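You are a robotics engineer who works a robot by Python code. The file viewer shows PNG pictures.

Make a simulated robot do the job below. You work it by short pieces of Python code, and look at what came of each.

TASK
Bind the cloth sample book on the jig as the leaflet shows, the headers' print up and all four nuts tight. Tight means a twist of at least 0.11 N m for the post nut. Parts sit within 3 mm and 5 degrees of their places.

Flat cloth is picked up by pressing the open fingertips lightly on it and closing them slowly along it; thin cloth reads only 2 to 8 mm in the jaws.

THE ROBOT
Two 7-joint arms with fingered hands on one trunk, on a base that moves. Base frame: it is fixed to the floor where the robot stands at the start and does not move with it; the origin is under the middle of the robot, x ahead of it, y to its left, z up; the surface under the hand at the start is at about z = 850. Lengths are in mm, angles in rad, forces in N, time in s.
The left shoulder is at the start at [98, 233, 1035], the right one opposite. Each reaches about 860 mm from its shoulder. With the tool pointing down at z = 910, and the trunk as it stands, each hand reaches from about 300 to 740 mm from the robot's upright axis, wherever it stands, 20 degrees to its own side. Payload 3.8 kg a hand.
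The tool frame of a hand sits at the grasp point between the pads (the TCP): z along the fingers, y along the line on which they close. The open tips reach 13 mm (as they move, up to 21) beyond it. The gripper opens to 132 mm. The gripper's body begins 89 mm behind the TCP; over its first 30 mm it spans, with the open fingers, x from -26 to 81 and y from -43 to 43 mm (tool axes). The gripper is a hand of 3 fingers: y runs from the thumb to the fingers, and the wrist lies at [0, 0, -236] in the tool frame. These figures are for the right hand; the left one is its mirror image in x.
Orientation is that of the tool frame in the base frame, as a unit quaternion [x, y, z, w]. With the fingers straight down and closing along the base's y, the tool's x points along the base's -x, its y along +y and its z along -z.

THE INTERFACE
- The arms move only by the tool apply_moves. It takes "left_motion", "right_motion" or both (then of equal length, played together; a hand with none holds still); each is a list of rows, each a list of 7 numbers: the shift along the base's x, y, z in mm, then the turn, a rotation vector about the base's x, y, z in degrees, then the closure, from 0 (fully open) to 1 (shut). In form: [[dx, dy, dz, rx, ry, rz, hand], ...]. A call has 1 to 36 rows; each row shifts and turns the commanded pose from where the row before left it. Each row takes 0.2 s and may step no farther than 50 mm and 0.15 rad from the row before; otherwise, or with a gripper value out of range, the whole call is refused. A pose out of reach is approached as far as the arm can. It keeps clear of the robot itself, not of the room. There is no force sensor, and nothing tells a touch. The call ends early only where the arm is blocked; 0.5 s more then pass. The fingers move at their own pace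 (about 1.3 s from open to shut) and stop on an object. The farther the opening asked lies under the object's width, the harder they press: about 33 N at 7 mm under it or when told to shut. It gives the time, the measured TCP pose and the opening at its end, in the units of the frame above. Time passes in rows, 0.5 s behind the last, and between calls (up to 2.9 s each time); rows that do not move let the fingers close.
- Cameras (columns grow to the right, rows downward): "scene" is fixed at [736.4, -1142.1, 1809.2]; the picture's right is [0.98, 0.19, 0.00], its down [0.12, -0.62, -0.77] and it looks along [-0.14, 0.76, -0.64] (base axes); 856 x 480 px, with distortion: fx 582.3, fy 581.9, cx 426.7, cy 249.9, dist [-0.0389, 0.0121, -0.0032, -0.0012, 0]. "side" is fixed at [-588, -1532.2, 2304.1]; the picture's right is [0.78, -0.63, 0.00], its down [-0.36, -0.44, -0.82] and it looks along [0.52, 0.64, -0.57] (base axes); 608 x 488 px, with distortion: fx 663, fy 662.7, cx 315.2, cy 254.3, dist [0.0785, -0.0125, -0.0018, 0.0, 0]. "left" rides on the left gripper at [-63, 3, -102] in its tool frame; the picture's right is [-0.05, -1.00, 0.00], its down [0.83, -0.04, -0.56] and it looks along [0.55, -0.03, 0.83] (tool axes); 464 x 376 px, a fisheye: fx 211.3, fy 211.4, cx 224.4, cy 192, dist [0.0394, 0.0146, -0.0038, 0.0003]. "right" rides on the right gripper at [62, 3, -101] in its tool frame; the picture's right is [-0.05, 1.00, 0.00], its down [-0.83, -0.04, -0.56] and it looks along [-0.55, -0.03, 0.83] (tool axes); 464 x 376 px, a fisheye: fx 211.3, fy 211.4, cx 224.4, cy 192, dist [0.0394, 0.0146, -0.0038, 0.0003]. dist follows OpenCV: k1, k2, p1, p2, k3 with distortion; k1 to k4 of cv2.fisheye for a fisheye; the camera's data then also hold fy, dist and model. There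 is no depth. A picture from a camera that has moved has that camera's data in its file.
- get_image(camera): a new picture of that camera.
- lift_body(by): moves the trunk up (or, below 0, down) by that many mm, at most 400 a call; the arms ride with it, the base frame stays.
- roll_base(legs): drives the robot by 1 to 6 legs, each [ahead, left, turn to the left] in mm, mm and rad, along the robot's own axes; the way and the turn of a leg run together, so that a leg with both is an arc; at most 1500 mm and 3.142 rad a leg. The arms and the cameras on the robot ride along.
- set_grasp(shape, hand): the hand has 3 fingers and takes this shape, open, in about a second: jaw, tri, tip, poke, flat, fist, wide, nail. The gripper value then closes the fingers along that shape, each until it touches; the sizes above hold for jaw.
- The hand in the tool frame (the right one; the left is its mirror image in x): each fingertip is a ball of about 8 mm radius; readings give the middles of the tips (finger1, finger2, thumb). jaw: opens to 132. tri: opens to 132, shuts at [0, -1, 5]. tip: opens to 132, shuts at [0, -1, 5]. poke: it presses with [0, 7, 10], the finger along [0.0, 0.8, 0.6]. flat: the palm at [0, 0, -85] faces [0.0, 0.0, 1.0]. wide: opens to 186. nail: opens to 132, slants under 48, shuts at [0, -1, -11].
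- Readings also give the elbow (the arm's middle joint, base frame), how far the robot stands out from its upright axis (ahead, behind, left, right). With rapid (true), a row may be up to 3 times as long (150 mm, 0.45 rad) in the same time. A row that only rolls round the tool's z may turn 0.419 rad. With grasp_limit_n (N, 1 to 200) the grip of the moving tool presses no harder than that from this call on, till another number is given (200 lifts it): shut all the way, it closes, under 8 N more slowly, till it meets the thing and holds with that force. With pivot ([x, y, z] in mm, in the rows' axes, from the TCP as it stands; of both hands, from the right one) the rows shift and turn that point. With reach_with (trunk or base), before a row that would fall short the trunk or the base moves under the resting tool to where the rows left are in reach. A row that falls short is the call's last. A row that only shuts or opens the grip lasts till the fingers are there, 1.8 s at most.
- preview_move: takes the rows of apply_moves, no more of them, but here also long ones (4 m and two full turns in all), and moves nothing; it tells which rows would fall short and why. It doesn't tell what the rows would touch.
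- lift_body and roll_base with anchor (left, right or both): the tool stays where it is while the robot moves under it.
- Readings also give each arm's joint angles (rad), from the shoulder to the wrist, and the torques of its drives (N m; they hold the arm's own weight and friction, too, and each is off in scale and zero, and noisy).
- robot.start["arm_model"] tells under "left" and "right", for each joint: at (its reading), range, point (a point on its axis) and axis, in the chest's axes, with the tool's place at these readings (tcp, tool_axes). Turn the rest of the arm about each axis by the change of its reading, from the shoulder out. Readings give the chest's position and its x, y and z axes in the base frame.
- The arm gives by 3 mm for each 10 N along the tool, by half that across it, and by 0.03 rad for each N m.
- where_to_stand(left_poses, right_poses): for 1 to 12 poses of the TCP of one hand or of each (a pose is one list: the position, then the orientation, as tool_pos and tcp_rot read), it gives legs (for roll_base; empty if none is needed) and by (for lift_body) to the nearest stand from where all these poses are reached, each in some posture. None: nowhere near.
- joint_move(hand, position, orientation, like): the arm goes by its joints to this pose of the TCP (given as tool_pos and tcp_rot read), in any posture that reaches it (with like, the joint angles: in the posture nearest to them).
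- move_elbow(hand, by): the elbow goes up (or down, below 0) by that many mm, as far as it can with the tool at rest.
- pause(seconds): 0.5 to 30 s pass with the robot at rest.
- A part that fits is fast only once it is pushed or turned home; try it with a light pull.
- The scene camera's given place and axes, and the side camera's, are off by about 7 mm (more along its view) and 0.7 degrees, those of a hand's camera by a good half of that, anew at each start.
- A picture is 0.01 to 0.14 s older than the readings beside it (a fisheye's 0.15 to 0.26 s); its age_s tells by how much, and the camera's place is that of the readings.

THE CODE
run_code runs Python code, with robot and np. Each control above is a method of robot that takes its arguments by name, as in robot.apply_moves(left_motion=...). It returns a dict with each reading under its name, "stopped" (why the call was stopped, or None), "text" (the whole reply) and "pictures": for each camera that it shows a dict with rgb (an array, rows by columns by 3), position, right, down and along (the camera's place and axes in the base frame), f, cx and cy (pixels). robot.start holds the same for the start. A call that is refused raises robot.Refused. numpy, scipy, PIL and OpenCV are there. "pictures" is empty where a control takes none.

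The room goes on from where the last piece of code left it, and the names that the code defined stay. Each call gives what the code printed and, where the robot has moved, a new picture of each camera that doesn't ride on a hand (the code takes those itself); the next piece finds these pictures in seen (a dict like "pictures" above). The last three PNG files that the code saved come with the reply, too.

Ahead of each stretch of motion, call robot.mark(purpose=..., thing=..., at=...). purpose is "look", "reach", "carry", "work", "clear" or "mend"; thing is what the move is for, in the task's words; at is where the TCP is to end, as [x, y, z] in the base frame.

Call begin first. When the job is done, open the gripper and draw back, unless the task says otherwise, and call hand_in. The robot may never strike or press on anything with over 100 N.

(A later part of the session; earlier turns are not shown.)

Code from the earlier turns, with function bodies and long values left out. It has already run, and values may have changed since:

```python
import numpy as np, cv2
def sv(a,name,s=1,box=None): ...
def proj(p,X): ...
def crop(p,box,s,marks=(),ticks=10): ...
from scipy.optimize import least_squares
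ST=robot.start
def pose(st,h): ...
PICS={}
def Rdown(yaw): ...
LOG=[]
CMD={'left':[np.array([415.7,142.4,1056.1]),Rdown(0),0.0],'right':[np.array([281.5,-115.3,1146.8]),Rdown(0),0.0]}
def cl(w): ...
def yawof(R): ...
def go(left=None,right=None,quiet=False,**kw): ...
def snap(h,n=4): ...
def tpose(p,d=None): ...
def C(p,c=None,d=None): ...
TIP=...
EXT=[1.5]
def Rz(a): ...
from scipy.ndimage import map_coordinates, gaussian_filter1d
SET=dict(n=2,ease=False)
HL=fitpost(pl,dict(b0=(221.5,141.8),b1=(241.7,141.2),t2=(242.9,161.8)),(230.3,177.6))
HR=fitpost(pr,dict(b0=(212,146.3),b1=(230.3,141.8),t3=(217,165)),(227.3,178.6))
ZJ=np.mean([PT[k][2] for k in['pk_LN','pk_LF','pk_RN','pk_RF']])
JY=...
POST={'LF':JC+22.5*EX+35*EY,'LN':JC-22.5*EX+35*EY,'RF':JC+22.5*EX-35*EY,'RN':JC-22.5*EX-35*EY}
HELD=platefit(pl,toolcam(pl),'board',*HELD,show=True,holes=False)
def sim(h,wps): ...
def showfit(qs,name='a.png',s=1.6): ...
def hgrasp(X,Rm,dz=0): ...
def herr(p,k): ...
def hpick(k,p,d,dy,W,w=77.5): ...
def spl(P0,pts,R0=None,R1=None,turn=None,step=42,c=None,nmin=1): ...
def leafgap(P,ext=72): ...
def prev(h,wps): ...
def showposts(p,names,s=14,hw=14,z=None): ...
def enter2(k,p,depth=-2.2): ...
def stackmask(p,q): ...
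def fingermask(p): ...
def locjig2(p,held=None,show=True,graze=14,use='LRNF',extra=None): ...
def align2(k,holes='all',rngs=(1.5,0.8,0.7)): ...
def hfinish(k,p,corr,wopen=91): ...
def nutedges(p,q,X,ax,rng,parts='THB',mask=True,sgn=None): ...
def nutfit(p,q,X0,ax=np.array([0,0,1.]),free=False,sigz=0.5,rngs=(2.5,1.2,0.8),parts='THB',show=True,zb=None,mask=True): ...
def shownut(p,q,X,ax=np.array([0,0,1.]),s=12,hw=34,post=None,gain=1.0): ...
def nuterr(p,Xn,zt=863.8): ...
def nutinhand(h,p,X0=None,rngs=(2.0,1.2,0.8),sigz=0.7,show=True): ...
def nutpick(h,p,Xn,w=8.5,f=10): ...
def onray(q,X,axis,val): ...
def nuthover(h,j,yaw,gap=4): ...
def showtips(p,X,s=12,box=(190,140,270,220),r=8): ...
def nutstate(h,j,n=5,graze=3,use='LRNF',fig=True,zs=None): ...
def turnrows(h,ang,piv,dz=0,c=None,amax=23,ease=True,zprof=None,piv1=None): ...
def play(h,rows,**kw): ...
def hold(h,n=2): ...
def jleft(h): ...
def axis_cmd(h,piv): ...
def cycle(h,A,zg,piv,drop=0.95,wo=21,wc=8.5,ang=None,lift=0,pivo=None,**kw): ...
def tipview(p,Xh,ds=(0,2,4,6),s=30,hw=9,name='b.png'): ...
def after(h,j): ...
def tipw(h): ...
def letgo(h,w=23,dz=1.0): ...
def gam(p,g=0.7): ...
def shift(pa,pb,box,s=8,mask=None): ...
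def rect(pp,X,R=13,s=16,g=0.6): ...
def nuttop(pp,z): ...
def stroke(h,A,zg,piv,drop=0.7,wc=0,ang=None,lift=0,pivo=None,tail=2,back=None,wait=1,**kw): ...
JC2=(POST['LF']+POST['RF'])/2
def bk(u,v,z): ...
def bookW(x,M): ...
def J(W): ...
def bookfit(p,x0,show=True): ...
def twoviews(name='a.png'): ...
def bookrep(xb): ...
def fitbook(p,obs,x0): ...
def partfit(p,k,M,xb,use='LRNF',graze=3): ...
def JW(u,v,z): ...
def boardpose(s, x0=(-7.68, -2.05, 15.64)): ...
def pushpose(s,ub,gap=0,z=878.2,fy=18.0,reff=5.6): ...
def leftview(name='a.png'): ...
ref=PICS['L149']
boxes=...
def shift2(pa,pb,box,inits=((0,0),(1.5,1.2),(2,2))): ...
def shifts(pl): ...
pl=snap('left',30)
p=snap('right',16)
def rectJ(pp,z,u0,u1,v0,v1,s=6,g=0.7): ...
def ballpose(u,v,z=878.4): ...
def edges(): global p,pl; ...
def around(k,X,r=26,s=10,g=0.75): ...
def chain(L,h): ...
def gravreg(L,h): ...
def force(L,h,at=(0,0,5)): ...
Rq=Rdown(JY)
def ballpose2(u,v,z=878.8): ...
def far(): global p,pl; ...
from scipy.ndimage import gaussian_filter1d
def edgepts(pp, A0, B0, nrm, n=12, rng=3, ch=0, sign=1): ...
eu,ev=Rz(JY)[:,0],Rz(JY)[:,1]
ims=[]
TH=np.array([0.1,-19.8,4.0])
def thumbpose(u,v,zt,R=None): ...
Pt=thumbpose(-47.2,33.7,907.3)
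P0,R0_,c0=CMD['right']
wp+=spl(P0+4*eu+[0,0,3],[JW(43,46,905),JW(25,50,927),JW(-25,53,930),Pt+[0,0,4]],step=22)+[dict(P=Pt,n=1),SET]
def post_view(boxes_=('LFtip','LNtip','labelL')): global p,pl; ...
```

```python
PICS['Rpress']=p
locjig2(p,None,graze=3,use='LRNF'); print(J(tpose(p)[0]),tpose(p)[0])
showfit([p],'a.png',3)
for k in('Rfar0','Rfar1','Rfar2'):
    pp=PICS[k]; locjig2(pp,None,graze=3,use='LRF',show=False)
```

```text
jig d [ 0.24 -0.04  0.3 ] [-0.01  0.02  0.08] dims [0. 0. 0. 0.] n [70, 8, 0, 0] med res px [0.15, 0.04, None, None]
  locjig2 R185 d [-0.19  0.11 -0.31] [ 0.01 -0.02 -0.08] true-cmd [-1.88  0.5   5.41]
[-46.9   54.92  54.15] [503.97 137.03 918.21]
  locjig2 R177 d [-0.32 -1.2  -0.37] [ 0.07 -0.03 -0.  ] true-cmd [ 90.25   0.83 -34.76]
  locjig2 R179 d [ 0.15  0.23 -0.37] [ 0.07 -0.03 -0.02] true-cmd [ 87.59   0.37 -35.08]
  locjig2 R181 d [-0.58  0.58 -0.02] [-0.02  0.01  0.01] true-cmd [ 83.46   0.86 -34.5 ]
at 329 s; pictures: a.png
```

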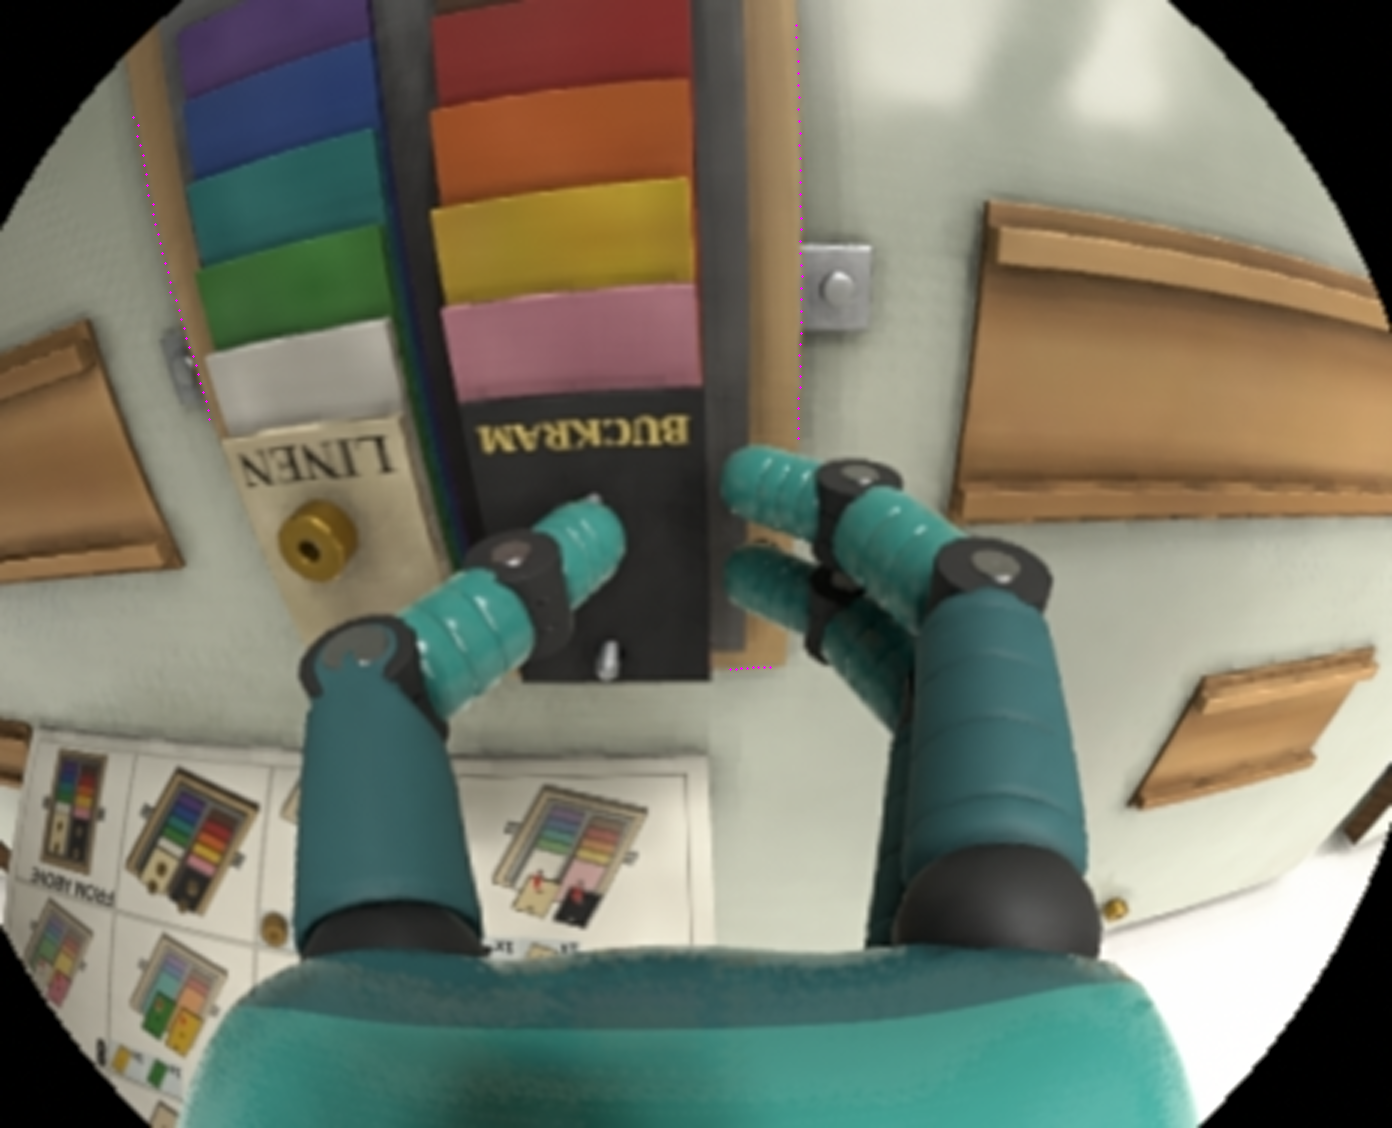

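```python
for L in LOG:
    if 'clock' in L and L['clock']<75 and 'right_tool_pos' in L:
        for h in('left','right'):
            if L[h+'_grip_width']<12: print(L['clock'],h,L[h+'_shape'],L[h+'_tool_pos'],'w',L[h+'_grip_width'],L[h+'_fingertips'])
print(HELD,HL,HR,TIP,EXT)
sv(np.hstack([crop(gam(PICS[k],0.8),(190,140,270,220),7) for k in('R22','R27','R35')]),'a.png')
```

```text
4.5 left tip [329.8, 260.3, 917.2] w 10.7 [[-12.2, 11.6, 4.7], [12.5, 11.6, 5.3], [-0.1, -14.1, 4.4]]
6.8 left tip [329.7, 260.4, 917.2] w 9.7 [[-12.2, 11.6, 4.7], [12.5, 11.6, 5.3], [-0.1, -14.1, 4.4]]
9.3 left tip [329.8, 260.3, 917.2] w 9.7 [[-12.2, 11.6, 4.7], [12.5, 11.6, 5.3], [-0.1, -14.1, 4.4]]
9.9 left tip [329.8, 260.3, 917.2] w 9.7 [[-12.2, 11.6, 4.7], [12.5, 11.6, 5.3], [-0.1, -14.1, 4.4]]
11.3 left tip [318.7, 264.1, 884.9] w 9.7 [[-12.2, 11.6, 4.7], [12.5, 11.6, 5.3], [-0.1, -14.1, 4.4]]
12.2 left tip [318.6, 264.0, 885.1] w 0.1 [[-12.4, 8.6, 4.5], [12.4, 7.0, 5.8], [0.1, -7.7, 4.3]]
12.7 left tip [318.6, 264.0, 884.9] w 0.1 [[-12.4, 8.6, 4.5], [12.1, 4.0, 4.4], [-0.6, -6.1, 2.8]]
14.0 left tip [329.1, 256.9, 914.1] w 0.1 [[-12.4, 8.6, 4.5], [12.1, 4.0, 4.4], [0.4, -6.7, 3.5]]
16.3 left tip [502.6, 113.5, 906.0] w 0.1 [[-12.4, 8.6, 4.5], [12.1, 4.0, 4.4], [0.4, -6.7, 3.5]]
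17.2 left tip [505.4, 112.1, 899.3] w 0.1 [[-12.4, 8.6, 4.5], [12.1, 4.0, 4.4], [0.4, -6.7, 3.5]]
18.0 left tip [502.8, 112.5, 897.4] w 0.1 [[-12.4, 8.6, 4.5], [12.1, 4.0, 4.4], [0.4, -6.7, 3.5]]
18.7 left tip [502.7, 112.5, 897.4] w 0.1 [[-12.4, 8.6, 4.5], [12.1, 4.0, 4.4], [0.4, -6.7, 3.5]]
19.7 left tip [503.9, 113.5, 896.5] w 0.1 [[-11.6, 7.7, 5.2], [12.1, 4.0, 4.4], [0.4, -6.7, 3.5]]
20.4 left tip [503.5, 112.5, 894.1] w 0.1 [[-11.6, 7.7, 5.2], [12.1, 4.0, 4.4], [0.4, -6.7, 3.5]]
28.5 left tip [532.6, 408.3, 885.4] w 0.0 [[-11.5, 7.2, 5.9], [11.7, 2.7, 4.2], [0.2, -6.6, 3.9]]
28.5 right jaw [634.5, -105.9, 886.0] w 0.1 [[11.7, 8.2, 5.7], [-12.2, 5.4, 4.5], [0.1, -7.1, 4.5]]
29.1 left tip [532.7, 408.3, 885.4] w 0.0 [[-11.5, 7.2, 5.9], [11.7, 2.7, 4.2], [0.2, -6.6, 3.9]]
29.1 right jaw [634.6, -105.9, 886.0] w 0.1 [[12.3, 7.4, 5.8], [-12.2, 5.4, 4.5], [0.1, -7.1, 4.5]]
31.6 left tip [544.2, 213.5, 923.2] w 0.0 [[-12.1, 7.8, 5.8], [11.7, 2.7, 4.2], [0.2, -6.6, 3.9]]
31.6 right jaw [628.6, -105.7, 924.0] w 0.1 [[12.3, 7.4, 5.8], [-12.2, 5.4, 4.5], [0.1, -7.1, 4.5]]
33.4 left tip [546.3, 122.3, 903.0] w 0.0 [[-11.4, 6.4, 6.1], [11.7, 2.7, 4.2], [0.2, -6.6, 3.9]]
33.4 right jaw [628.7, -105.8, 924.2] w 0.1 [[12.3, 7.4, 5.8], [-12.2, 5.4, 4.5], [0.1, -7.1, 4.5]]
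34.7 left tip [545.2, 121.9, 896.1] w 0.0 [[-11.4, 6.4, 6.1], [11.7, 2.7, 4.2], [0.2, -6.6, 3.9]]
34.7 right jaw [628.7, -105.9, 924.2] w 0.1 [[12.3, 7.4, 5.8], [-12.2, 5.4, 4.5], [0.1, -7.1, 4.5]]
35.1 left tip [545.0, 121.7, 894.0] w 0.0 [[-11.4, 6.4, 6.1], [11.7, 2.7, 4.2], [0.2, -6.6, 3.9]]
35.1 right jaw [628.7, -106.0, 924.2] w 0.1 [[12.3, 7.4, 5.8], [-12.2, 5.4, 4.5], [0.1, -7.1, 4.5]]
36.2 right jaw [628.7, -105.9, 924.1] w 0.1 [[12.3, 7.4, 5.8], [-12.2, 5.4, 4.5], [0.1, -7.1, 4.5]]
40.2 right jaw [568.1, 52.6, 903.3] w 0.1 [[12.3, 7.4, 5.8], [-12.2, 5.4, 4.5], [0.1, -7.1, 4.5]]
41.1 right jaw [567.1, 49.7, 898.8] w 0.1 [[11.9, 7.2, 4.9], [-12.2, 5.4, 4.5], [0.1, -7.1, 4.5]]
42.2 right jaw [566.4, 51.3, 894.9] w 0.1 [[11.9, 7.2, 4.9], [-12.2, 5.4, 4.5], [0.1, -7.1, 4.5]]
42.6 right jaw [566.3, 51.3, 895.1] w 0.1 [[11.9, 7.2, 4.9], [-12.2, 5.4, 4.5], [0.1, -7.1, 4.5]]
51.4 right jaw [560.3, -474.4, 886.5] w 0.1 [[11.9, 7.0, 5.5], [-12.0, 3.1, 4.6], [0.2, -8.3, 3.2]]
55.1 right jaw [527.4, -29.1, 922.7] w 0.1 [[11.9, 7.0, 5.5], [-12.0, 3.1, 4.6], [0.2, -8.3, 3.2]]
56.9 right jaw [520.8, 45.9, 902.7] w 0.1 [[11.9, 7.0, 5.5], [-12.0, 3.1, 4.6], [0.2, -8.3, 3.2]]
58.2 right jaw [520.3, 45.5, 895.6] w 0.1 [[11.9, 7.0, 5.5], [-12.0, 3.1, 4.6], [0.2, -8.3, 3.2]]
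58.6 right jaw [520.4, 46.5, 895.0] w 0.1 [[11.9, 7.0, 5.5], [-12.0, 3.1, 4.6], [0.2, -8.3, 3.2]]
(array([-77.23,  -0.52,  -0.51]), array([[-1.  , -0.01,  0.02],
       [-0.01,  1.  , -0.  ],
       [-0.02, -0.  , -1.  ]])) (array([-4.73, -1.38, 34.8 ]), array([[-0.99,  0.12, -0.06],
       [ 0.12,  0.99,  0.05],
       [ 0.07,  0.05, -1.  ]])) (array([ 4.86, -0.38, 34.77]), array([[ 0.98, -0.19,  0.02],
       [-0.19, -0.98,  0.06],
       [ 0.01, -0.06, -1.  ]])) [('left', (-12, 12.2, 5), (0, -0.75, 0.65), (210.5, 160)), ('left', (12, 12.2, 5), (0, -0.75, 0.65), (209.3, 195.3)), ('left', (0, -14.3, 4.2), (0, 0.6, 0.8), (255, 179.5)), ('left', (-12, 74, 5), (0, -0.15, 1), (106.5, 157)), ('left', (12, 74, 5), (0, -0.15, 1), (115, 189.5)), ('left', (0, -75, 4), (0, 0.1, 1), (346.5, 185.5)), ('right', (12, 20.5, 5), (0, -0.7, 0.7), (257, 160.7)), ('right', (-12, 20.5, 5), (0, -0.7, 0.7), (256, 191.5)), ('right', (0, -21.8, 4), (0, 0.55, 0.83), (190.5, 180)), ('right', (12, 74, 5), (0, -0.15, 1), (335.9, 157.6)), ('right', (-12, 74, 5), (0, -0.15, 1), (329.6, 187.9)), ('right', (0, -75, 4), (0, 0.1, 1), (114.8, 185.8))] [np.float64(0.3154411854755344)]
at 329 s; pictures: a.png
```

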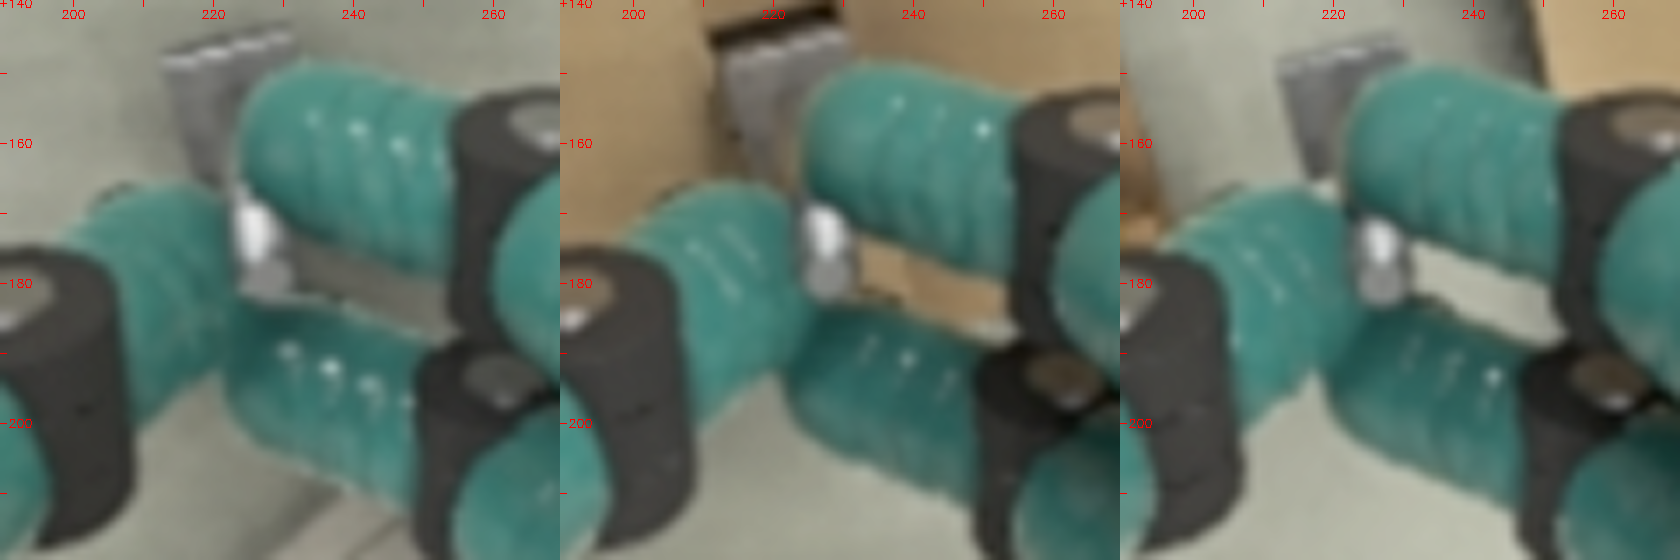

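```python
pa,pb=PICS['Rfar2'],PICS['Rpress']
def sweep(pa,pb,box,zs,mask=None,s=4):
    u0,u1,v0,v1=box; U,V=np.meshgrid(np.arange(u0,u1,1/s),np.arange(v0,v1,1/s)); out=[]
    for z in zs:
        best=(-1,0)
        Pw=JC2+np.stack([U,V,0*U],-1)@Rz(JY).T; Pw[...,2]=z
        def im(pp,d=0):
            uv=proj(C(pp),Pw.reshape(-1,3)+d); return map_coordinates(pp['rgb'].astype(float).mean(2),uv[:,::-1].T,order=1)
        a=im(pa)
        for dv in np.arange(-1,1.01,0.25):
            b=im(pb,dv*ev); c=np.corrcoef(a,b)[0,1]
            if c>best[0]: best=(c,dv)
        out.append(best)
    out=np.array(out); i=np.argmax(out[:,0]); return zs[i].round(2),out[i].round(3)
print('LINEN letters',sweep(pa,pb,(-66,-57,-50,-14),np.arange(888,899,0.1)))
print('nut hole',sweep(pa,pb,(-51,-39,-42,-30),np.arange(900,911,0.1)))
print('jig L edge+board',sweep(pa,pb,(10,45,78,100),np.arange(860,870,0.1)))
ims=[np.hstack([rectJ(pp,z,-72,-28,-55,-11,s=12,g=0.8) for z in(892.9,905.3,895.3)]) for pp in(pa,pb)]
sv(np.vstack(ims),'a.png',1)
```

```text
LINEN letters (np.float64(894.1), array([ 0.89, -0.5 ]))
nut hole (np.float64(908.1), array([ 0.93, -0.75]))
jig L edge+board (np.float64(869.9), array([-0.38, -1.  ]))
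at 329 s; pictures: a.png
```

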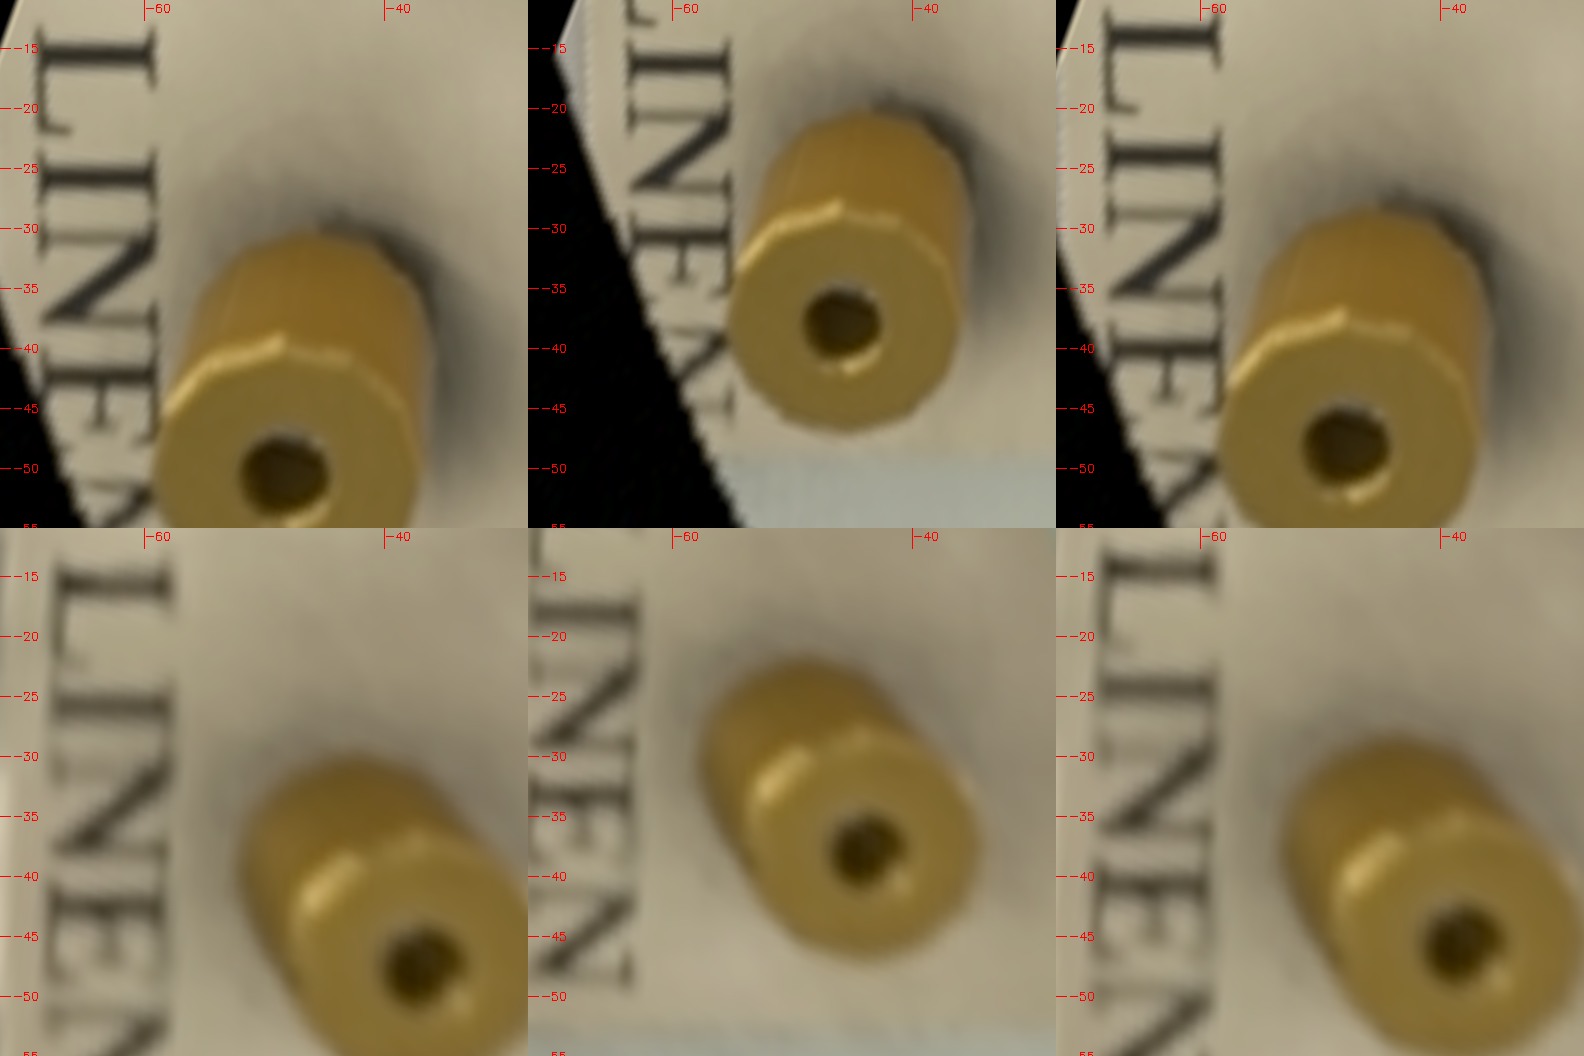

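```python
ks=['R131','R132','R133','R134','R135','R136','R138','R139','R140','R142','R144','R145','R146','R147','R148','R150','R151','R152']
print(PICS['R133'].keys())
ims=[]
for k in ks:
    pp=PICS[k]; P,R=tpose(pp)
    # rectify in tool-aligned axes on plane z=905.5 about the RN post
    s=11; U,V=np.meshgrid(np.arange(-13,13,1/s),np.arange(13,-13,-1/s)); X0=np.r_[POST['RN'][:2],905.5]
    ex_=R[:,1]*[1,1,0]; ey_=R[:,0]*[1,1,0]
    Pw=X0+U[...,None]*ex_+V[...,None]*ey_; uv=proj(C(pp),Pw.reshape(-1,3)).reshape(U.shape+(2,)).astype(np.float32)
    im=cv2.remap(gam(pp,0.6)['rgb'],uv[...,0],uv[...,1],cv2.INTER_CUBIC).copy(); cv2.putText(im,'%s %.1f y%.0f'%(k,P[2],yawof(R)),(3,16),0,0.55,(255,255,255),2); cv2.drawMarker(im,(13*s,13*s),(255,0,0),0,8); ims.append(im)
sv(np.vstack([np.hstack(ims[i:i+6]) for i in(0,6,12)]),'a.png',1)
```

```text
dict_keys(['position', 'right', 'down', 'along', 'f', 'cx', 'cy', 'fy', 'dist', 'model', 'age_s', 'rgb', 'allpos', 'cam', 'name', 'tp', 'tR', 'tips', 'maskheld', 'd', 'pri', 'extramask', 'f32', 'edgepts', 'nutpts'])
at 329 s; pictures: a.png
```

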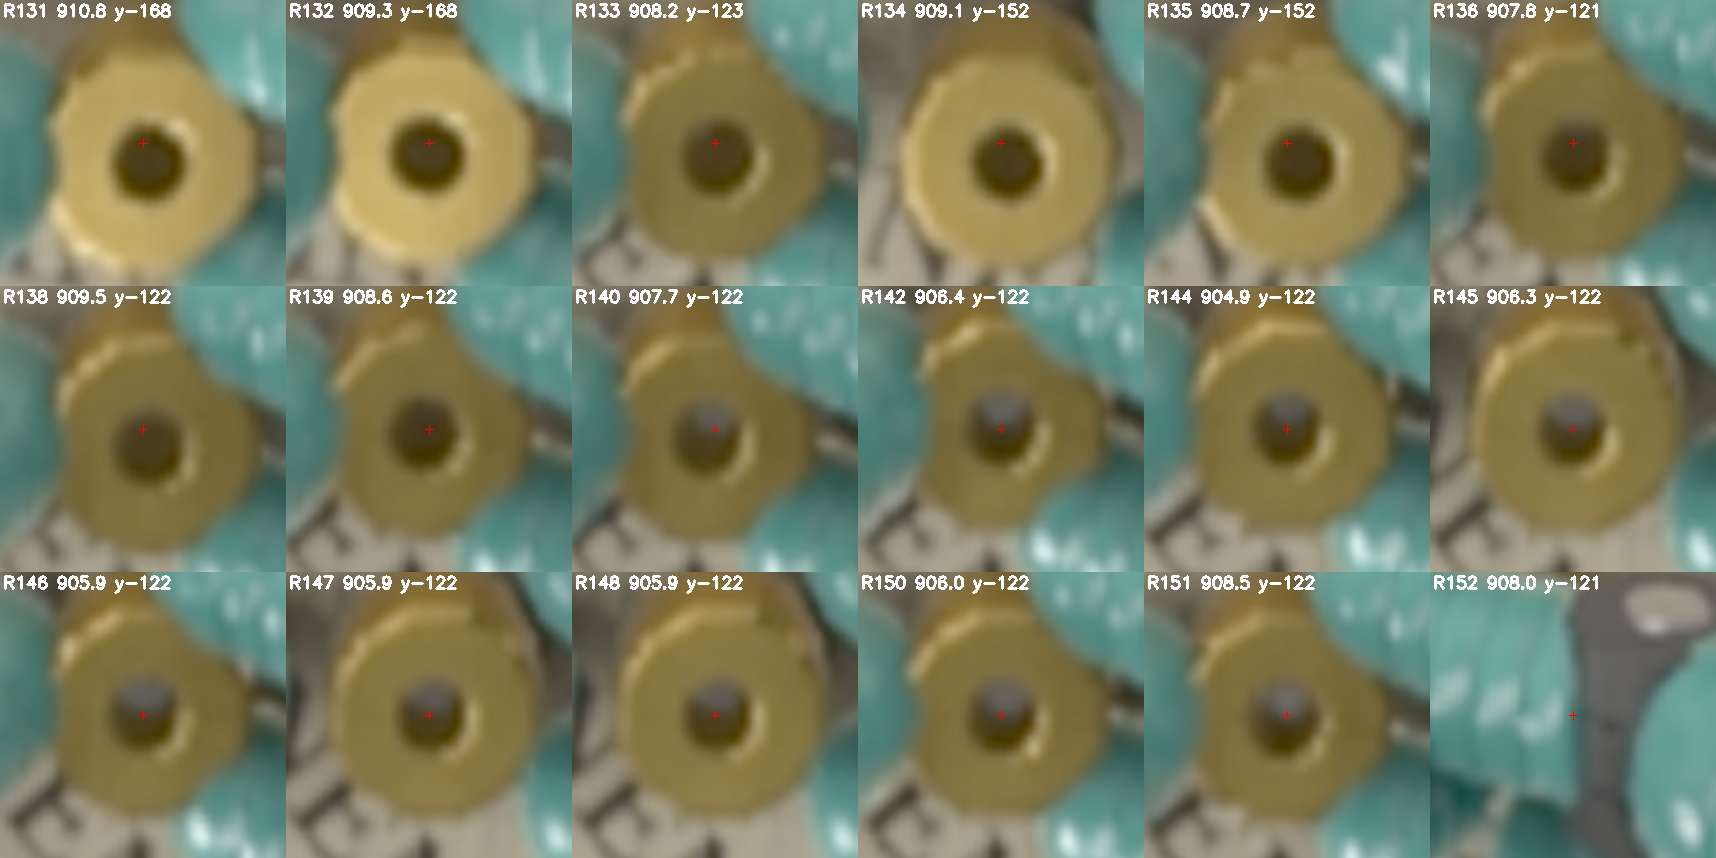

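```python
def nutrect(pp,X0,s=16,R_=13):
    P,R=tpose(pp); U,V=np.meshgrid(np.arange(-R_,R_,1/s),np.arange(R_,-R_,-1/s))
    ex_=R[:,1]*[1,1,0]; ey_=R[:,0]*[1,1,0]; ex_/=np.linalg.norm(ex_); ey_/=np.linalg.norm(ey_)
    Pw=X0+U[...,None]*ex_+V[...,None]*ey_; uv=proj(C(pp),Pw.reshape(-1,3))
    im=np.stack([map_coordinates(pp['rgb'][...,c].astype(float),uv[:,::-1].T,order=3).reshape(U.shape) for c in range(3)],-1)
    return im,U,V
def holecentre(im,U,V):
    r=im[...,0]; m=np.hypot(U,V)<7; top=np.median(r[(np.hypot(U,V)>5.5)&m]); g=im[...,0]-im[...,2]; tg=np.median(g[(np.hypot(U,V)>5.5)&m])
    w=((r<top*0.72)|(g<tg*0.5))&(np.hypot(U,V)<6); return np.array([U[w].mean(),V[w].mean()]),np.sqrt(w.sum()/np.pi)*(U[0,1]-U[0,0])
ims=[]
for k in ks[:-1]:
    pp=PICS[k]; X0=np.r_[POST['RN'][:2],905.5]; im,U,V=nutrect(pp,X0); c,rh=holecentre(im,U,V)
    o=np.array(C(pp)['position']); tn=np.linalg.norm((o-X0)[:2])/(o[2]-X0[2])
    m=np.abs(U[0]-c[0]+0.15)<1.0; prof=(im[:,m,2]/(im[:,m,0]+1)).mean(1); vv=V[:,0]-c[1]
    mm=(vv>-3)&(vv<3); pr=prof[mm]; pk=np.argmax(pr); half=(pr.max()+pr[pk:].min())/2; e=vv[mm][pk+np.argmax(pr[pk:]<half)]
    # 12-gon phase from outline (lower half, where top edge is the silhouette)
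    th=np.radians(np.arange(0,360,2.0)); rs=np.arange(8,12,0.05); s=16
    yel=(im[...,0]-im[...,2])/(im.sum(2)+30); 
    pr2=np.array([map_coordinates(yel,[(13-(c[1]+rs*np.sin(t)))*s,(13+c[0]+rs*np.cos(t))*s],order=1) for t in th])
    d=-np.gradient(gaussian_filter1d(pr2,4,axis=1),axis=1); i=d.argmax(1); re=rs[i]; ok=(np.sin(th)<0.1)&(re>9.0)&(re<10.8)
    Aa=np.c_[np.ones(len(th)),np.cos(th),np.sin(th),np.cos(2*th),np.sin(2*th),np.cos(12*th),np.sin(12*th)][ok]
    so=least_squares(lambda x:Aa@x-re[ok],[10,0,0,0,0,0,0],loss='cauchy',f_scale=0.1); x=so.x
    print(k,'hole',c.round(2),'rh %.2f'%rh,'B/R peak %.2f'%pr.max(),'tip edge %.2f'%e,'depth %.2f'%((e+2.3)/tn),'| n',ok.sum(),'phase %.1f amp %.2f'%(np.degrees(np.arctan2(x[6],x[5]))/12%30,np.hypot(x[5],x[6])),'yaw %.1f'%yawof(tpose(pp)[1]))
    v=np.clip((im[...,2]/(im[...,0]+1))*255,0,255).astype(np.uint8)[112:304,112:304]; v=np.dstack([v]*3).copy(); cv2.putText(v,k,(3,16),0,0.55,(255,0,0),2); ims.append(v)
ims.append(ims[-1]*0); sv(np.vstack([np.hstack(ims[i:i+6]) for i in(0,6,12)]),'a.png',1.3)
```

```text
R131 hole [ 0.47 -1.89] rh 3.60 B/R peak 0.19 tip edge -1.30 depth 1.67 | n 54 phase 0.9 amp 0.09 yaw -168.4
R132 hole [-0.17 -1.14] rh 3.65 B/R peak 0.22 tip edge -1.30 depth 1.65 | n 62 phase 27.8 amp 0.07 yaw -168.5
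R133 hole [ 0.15 -1.26] rh 3.32 B/R peak 0.26 tip edge -1.31 depth 1.66 | n 69 phase 11.7 amp 0.05 yaw -123.2
R134 hole [ 0.47 -1.89] rh 3.44 B/R peak 0.27 tip edge 2.02 depth 7.34 | n 60 phase 12.6 amp 0.15 yaw -151.5
R135 hole [ 1.   -1.89] rh 3.41 B/R peak 0.25 tip edge -1.05 depth 2.11 | n 55 phase 16.1 amp 0.08 yaw -151.7
R136 hole [ 0.09 -1.18] rh 3.14 B/R peak 0.41 tip edge 0.87 depth 5.26 | n 62 phase 18.5 amp 0.10 yaw -120.6
R138 hole [ 0.42 -1.68] rh 3.25 B/R peak 0.36 tip edge 0.81 depth 5.25 | n 61 phase 20.8 amp 0.04 yaw -121.6
R139 hole [-0.67 -0.37] rh 3.21 B/R peak 0.31 tip edge -0.76 depth 2.56 | n 53 phase 6.0 amp 0.15 yaw -121.7
R140 hole [-0.91 -0.91] rh 2.99 B/R peak 0.67 tip edge 0.35 depth 4.45 | n 47 phase 17.7 amp 0.11 yaw -121.6
R142 hole [-0.15  0.04] rh 3.04 B/R peak 0.83 tip edge -0.04 depth 3.71 | n 35 phase 14.0 amp 0.18 yaw -122.1
R144 hole [-0.18 -0.01] rh 3.10 B/R peak 0.72 tip edge 0.07 depth 3.84 | n 65 phase 14.1 amp 0.17 yaw -121.8
R145 hole [-0.26 -0.17] rh 3.08 B/R peak 0.78 tip edge -0.08 depth 3.66 | n 74 phase 15.7 amp 0.10 yaw -121.8
R146 hole [-0.04  0.1 ] rh 3.09 B/R peak 0.83 tip edge -0.04 depth 3.70 | n 52 phase 11.9 amp 0.14 yaw -122.1
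R147 hole [ 0.08 -0.13] rh 3.12 B/R peak 0.73 tip edge 0.19 depth 4.07 | n 74 phase 17.1 amp 0.11 yaw -121.9
R148 hole [ 0.09 -0.12] rh 3.12 B/R peak 0.73 tip edge 0.12 depth 3.96 | n 74 phase 15.3 amp 0.11 yaw -121.9
R150 hole [-0.07 -0.16] rh 3.06 B/R peak 0.80 tip edge -0.15 depth 3.54 | n 47 phase 15.3 amp 0.12 yaw -121.7
R151 hole [-0.41 -0.49] rh 3.13 B/R peak 0.81 tip edge -0.14 depth 3.64 | n 46 phase 13.6 amp 0.22 yaw -121.7
at 329 s; pictures: a.png
```

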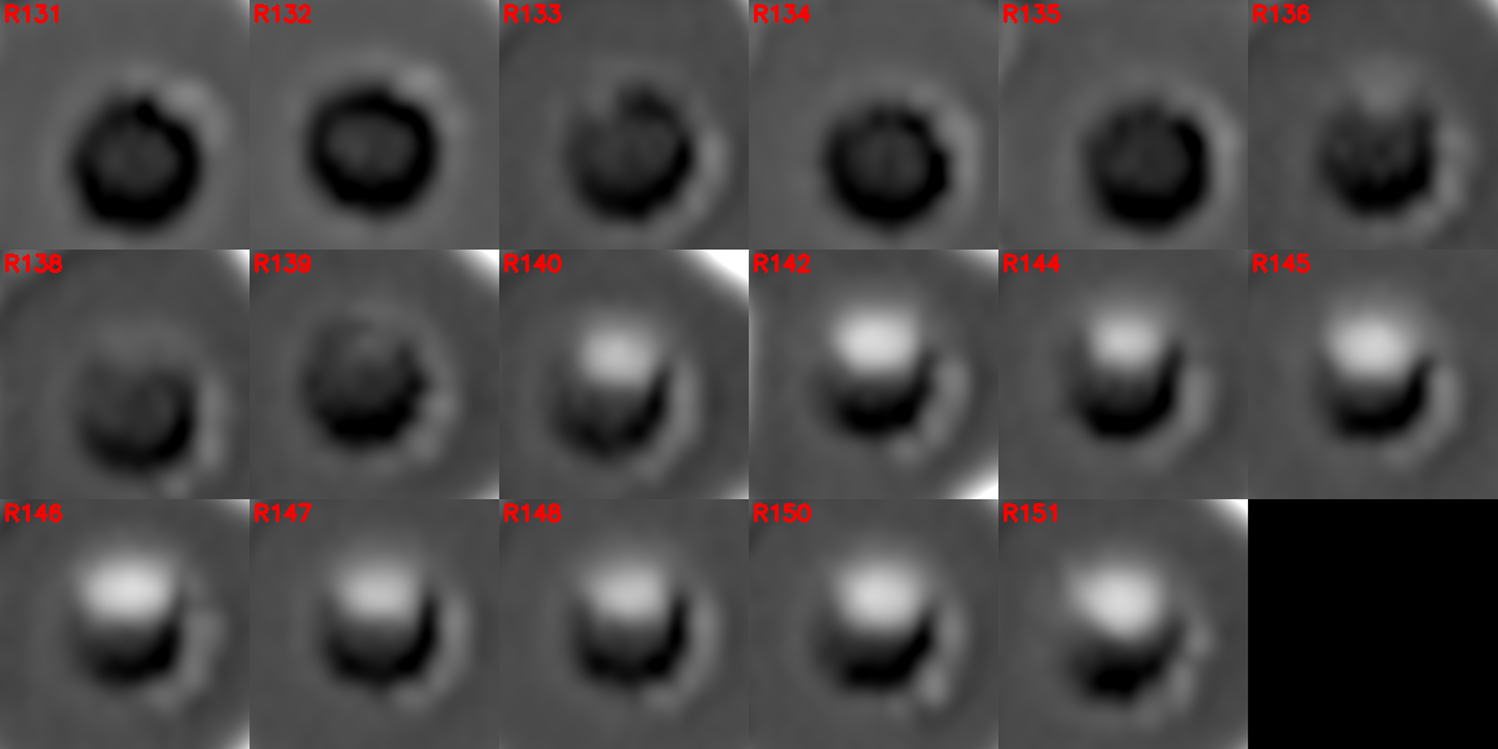

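```python
PP=np.array([5.4,-0.3])
def pinchpose(u,v,z,R): return JW(u,v,z)-R@np.r_[PP,0]
Rs=Rdown(JY-35)
robot.mark(purpose='mend',thing='left near post (pinch its tip and twist its head into the pocket)',at=[float(x) for x in pinchpose(-46.3,34.5,909,Rs)])
P0=CMD['right'][0]
wp=[dict(P=P0+[0,0,11],n=2),dict(P=pinchpose(-46.3,34.5,924,Rs),R=Rs,c=cl(14),n=5),dict(P=pinchpose(-46.3,34.5,912.5,Rs),n=3),SET]
prev('right',wp); go(right=wp)
def tipfind(p,u0,v0,z,name='a.png',loc=True):
    if loc: locjig2(p,None,graze=3,use='LRNF',show=False)
    P,R=tpose(p); print('true TCP',J(P),P[2].round(2),'pinch point',J(P+R@np.r_[PP,0])[:2])
    im=rectJ(p,z,u0-16,u0+16,v0-16,v0+16,s=25,g=0.7)
    X=J(P+R@np.r_[PP,0]); cv2.drawMarker(im,(int((X[0]-u0+16)*25),int((v0+16-X[1])*25)),(255,0,0),0,30); cv2.drawMarker(im,(400,400),(0,0,255),1,12)
    sv(np.hstack([im,cv2.resize(gam(p,0.8)['rgb'],(int(464*800/376),800),interpolation=cv2.INTER_CUBIC)]),name,1)
p=snap('right',12); tipfind(p,-45,35,904.8)
```

```text
14 rows: every row is in reach
right fingertips at the last pose, as now bent (base frame): [[509.0, 136.0, 907.0], [530.0, 125.0, 907.0], [502.0, 98.0, 908.0]]
right t 332.5 pos [510.9 115.4 911.9] err [-1.11  0.82 -0.6 ] rot err [ 0.11 -0.5  -0.25] yaw -28.1 w 14.3 tips [[11.5, 14.8, 5.1], [-12.2, 15.3, 5.7], [0.6, -15.8, 4.4]] q [1.798, 0.377, -1.145, 1.735, 1.477, -1.723, 1.157] tau [14.6, 3.1, 6.12, 0.63, -0.02, -0.06, 0.04] stop None
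  locjig2 R187 d [-1.42 -0.18 -0.14] [ 0.19 -0.23 -0.01] true-cmd [-2.26  0.86 -0.8 ]
true TCP [-43.84  32.79  47.65] 911.7 pinch point [-48.42  35.66]
at 333 s; pictures: scene, side, a.png
```

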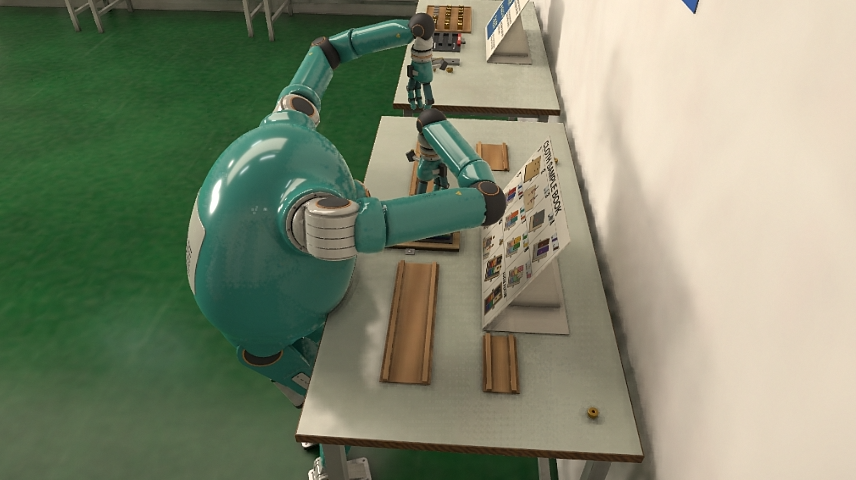

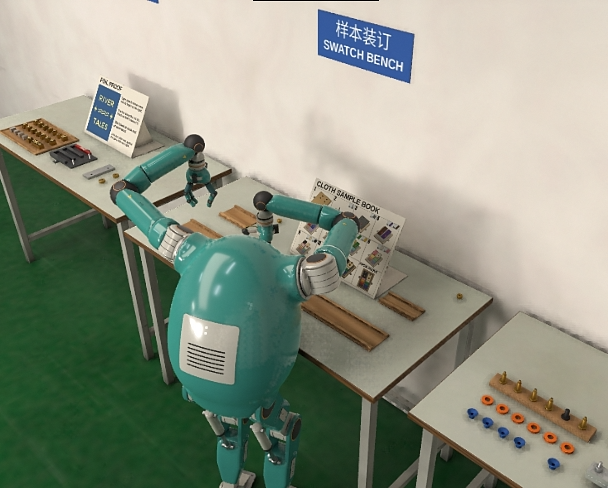

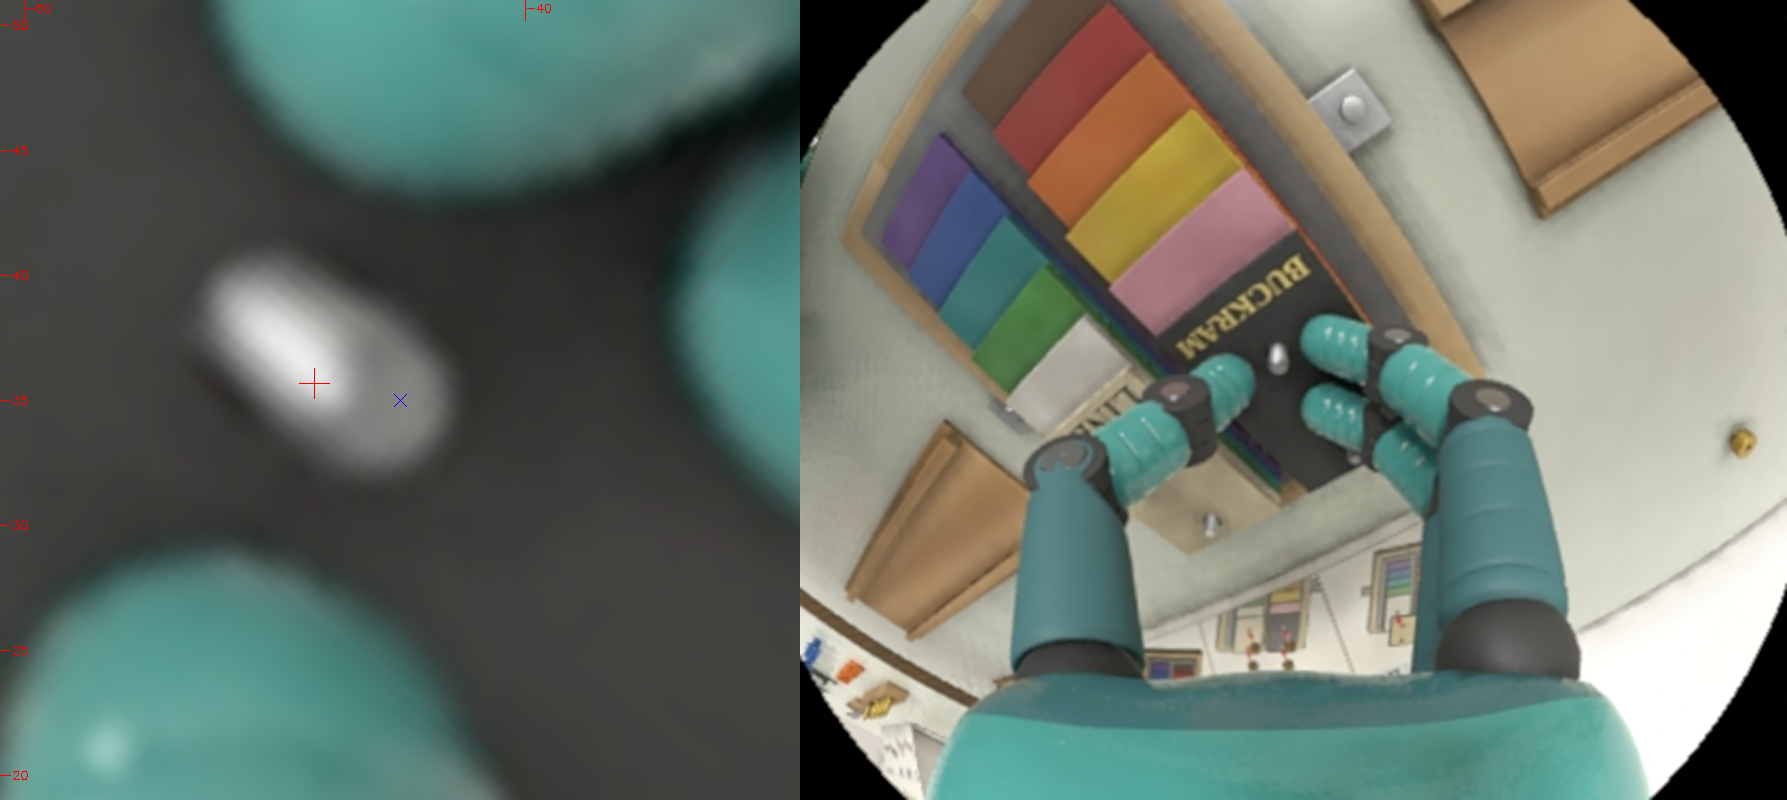

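```python
go(right=[dict(P=pinchpose(-44.3,33.7,909.6,Rs),n=2),dict(c=1.0,n=1,ease=False),SET],grasp_limit_n=8)
print('F',force(ST,'right'))
p=snap('right',12); tipfind(p,-45,35,904.8)
```

```text
right t 334.3 pos [512.5 114.9 909.2] err [-1.59  0.87 -0.4 ] rot err [ 0.11 -0.5  -0.36] yaw -28.2 w 0.0 tips [[11.9, 4.6, 4.2], [-11.7, 1.4, 3.9], [-0.1, -3.0, 2.0]] q [1.792, 0.382, -1.148, 1.735, 1.471, -1.719, 1.152] tau [13.89, 2.35, 5.43, 0.58, -0.01, -0.11, 0.05] stop None
F (array([ 0.1, -0.2, -2. ]), array([-0.38, -0.39, -0.74,  0.02,  0.01, -0.06,  0.01]))
  locjig2 R188 d [-0.71 -0.73  0.44] [ 0.12 -0.07  0.07] true-cmd [-2.05  0.75 -0.6 ]
true TCP [-41.64  31.85  44.94] 909.0 pinch point [-46.22  34.73]
at 334 s; pictures: scene, side, a.png
```

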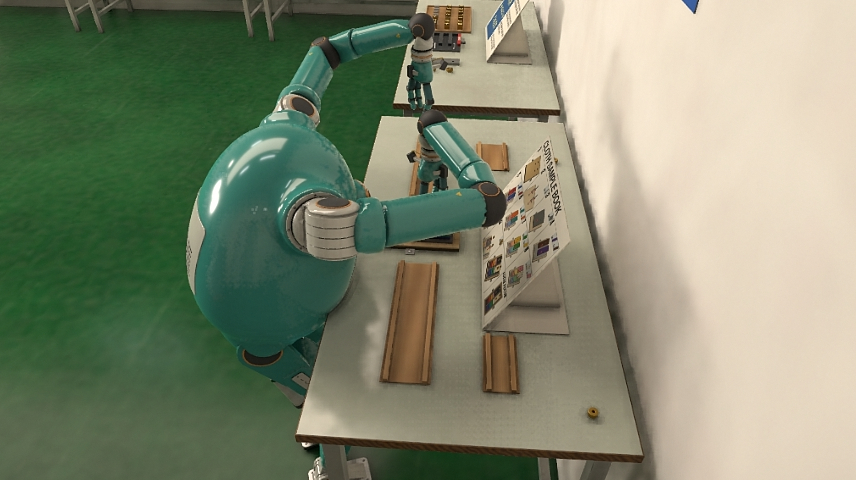

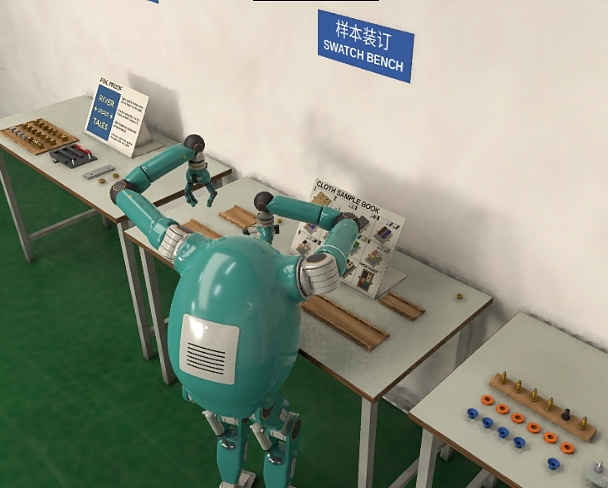

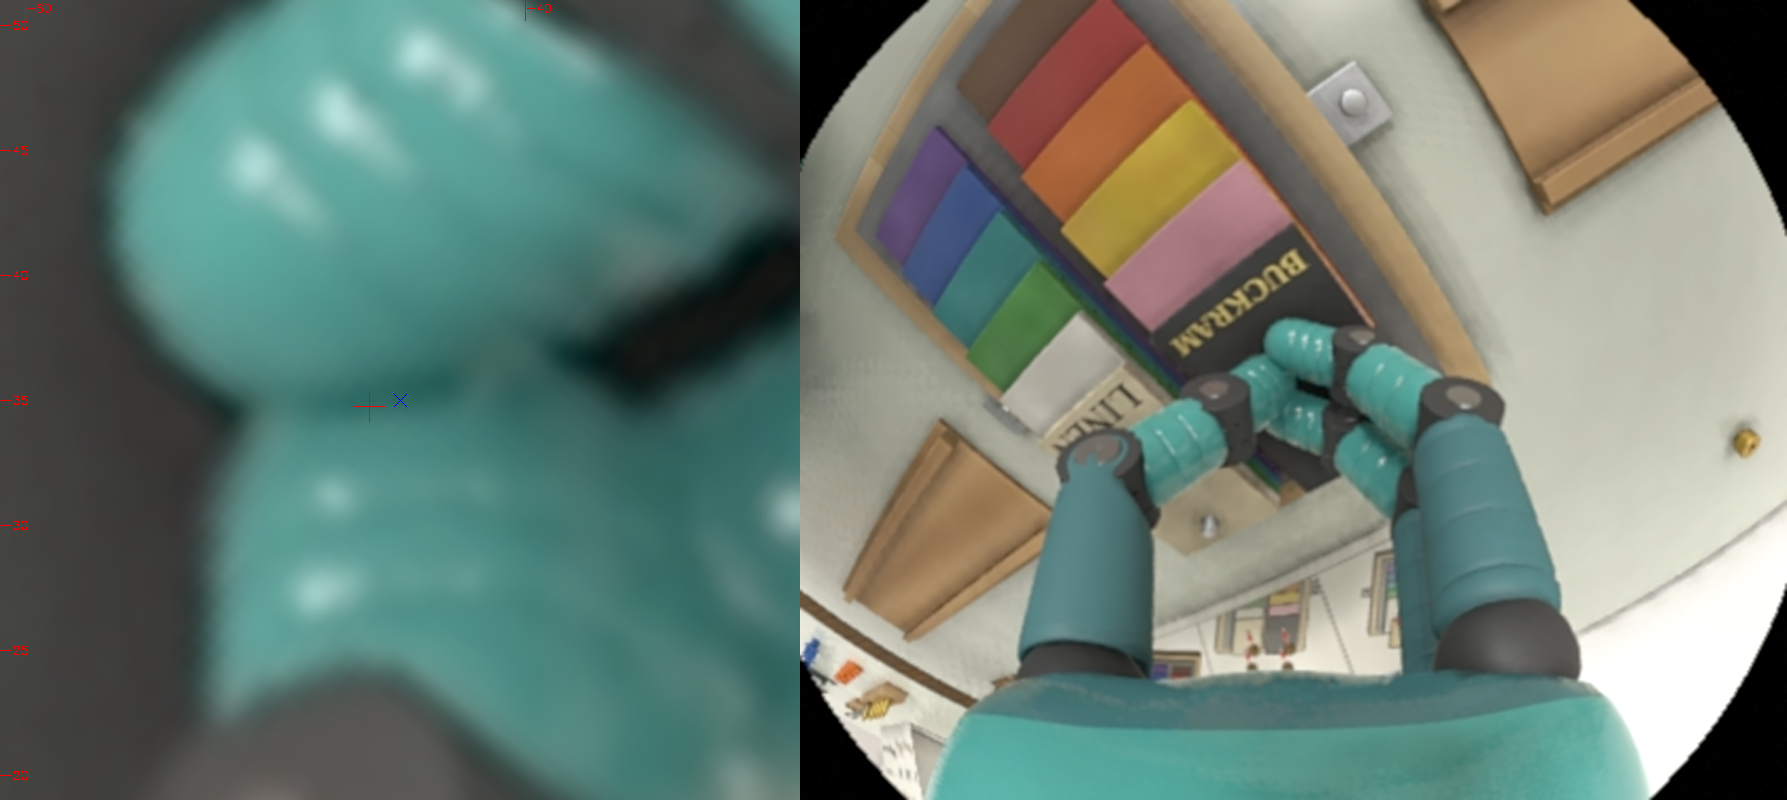

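```python
pl=snap('left',25)
s0=shift2(ref,pl,boxes['jigcorner'])[0][:2]
for k in ('LFtip','hdrLFL','boardFL'): print(k,shift2(ref,pl,boxes[k])[0][:2]-s0)
sv(np.hstack([crop(gam(ref,0.7),(360,145,430,225),11),crop(gam(pl,0.7),(360,145,430,225),11)]),'a.png')
sv(crop(gam(p,0.6),(185,130,275,220),10),'b.png')
```

```text
LFtip [1.31 1.24]
hdrLFL [1.63 1.68]
boardFL [1.9  0.86]
at 334 s; pictures: a.png, b.png
```

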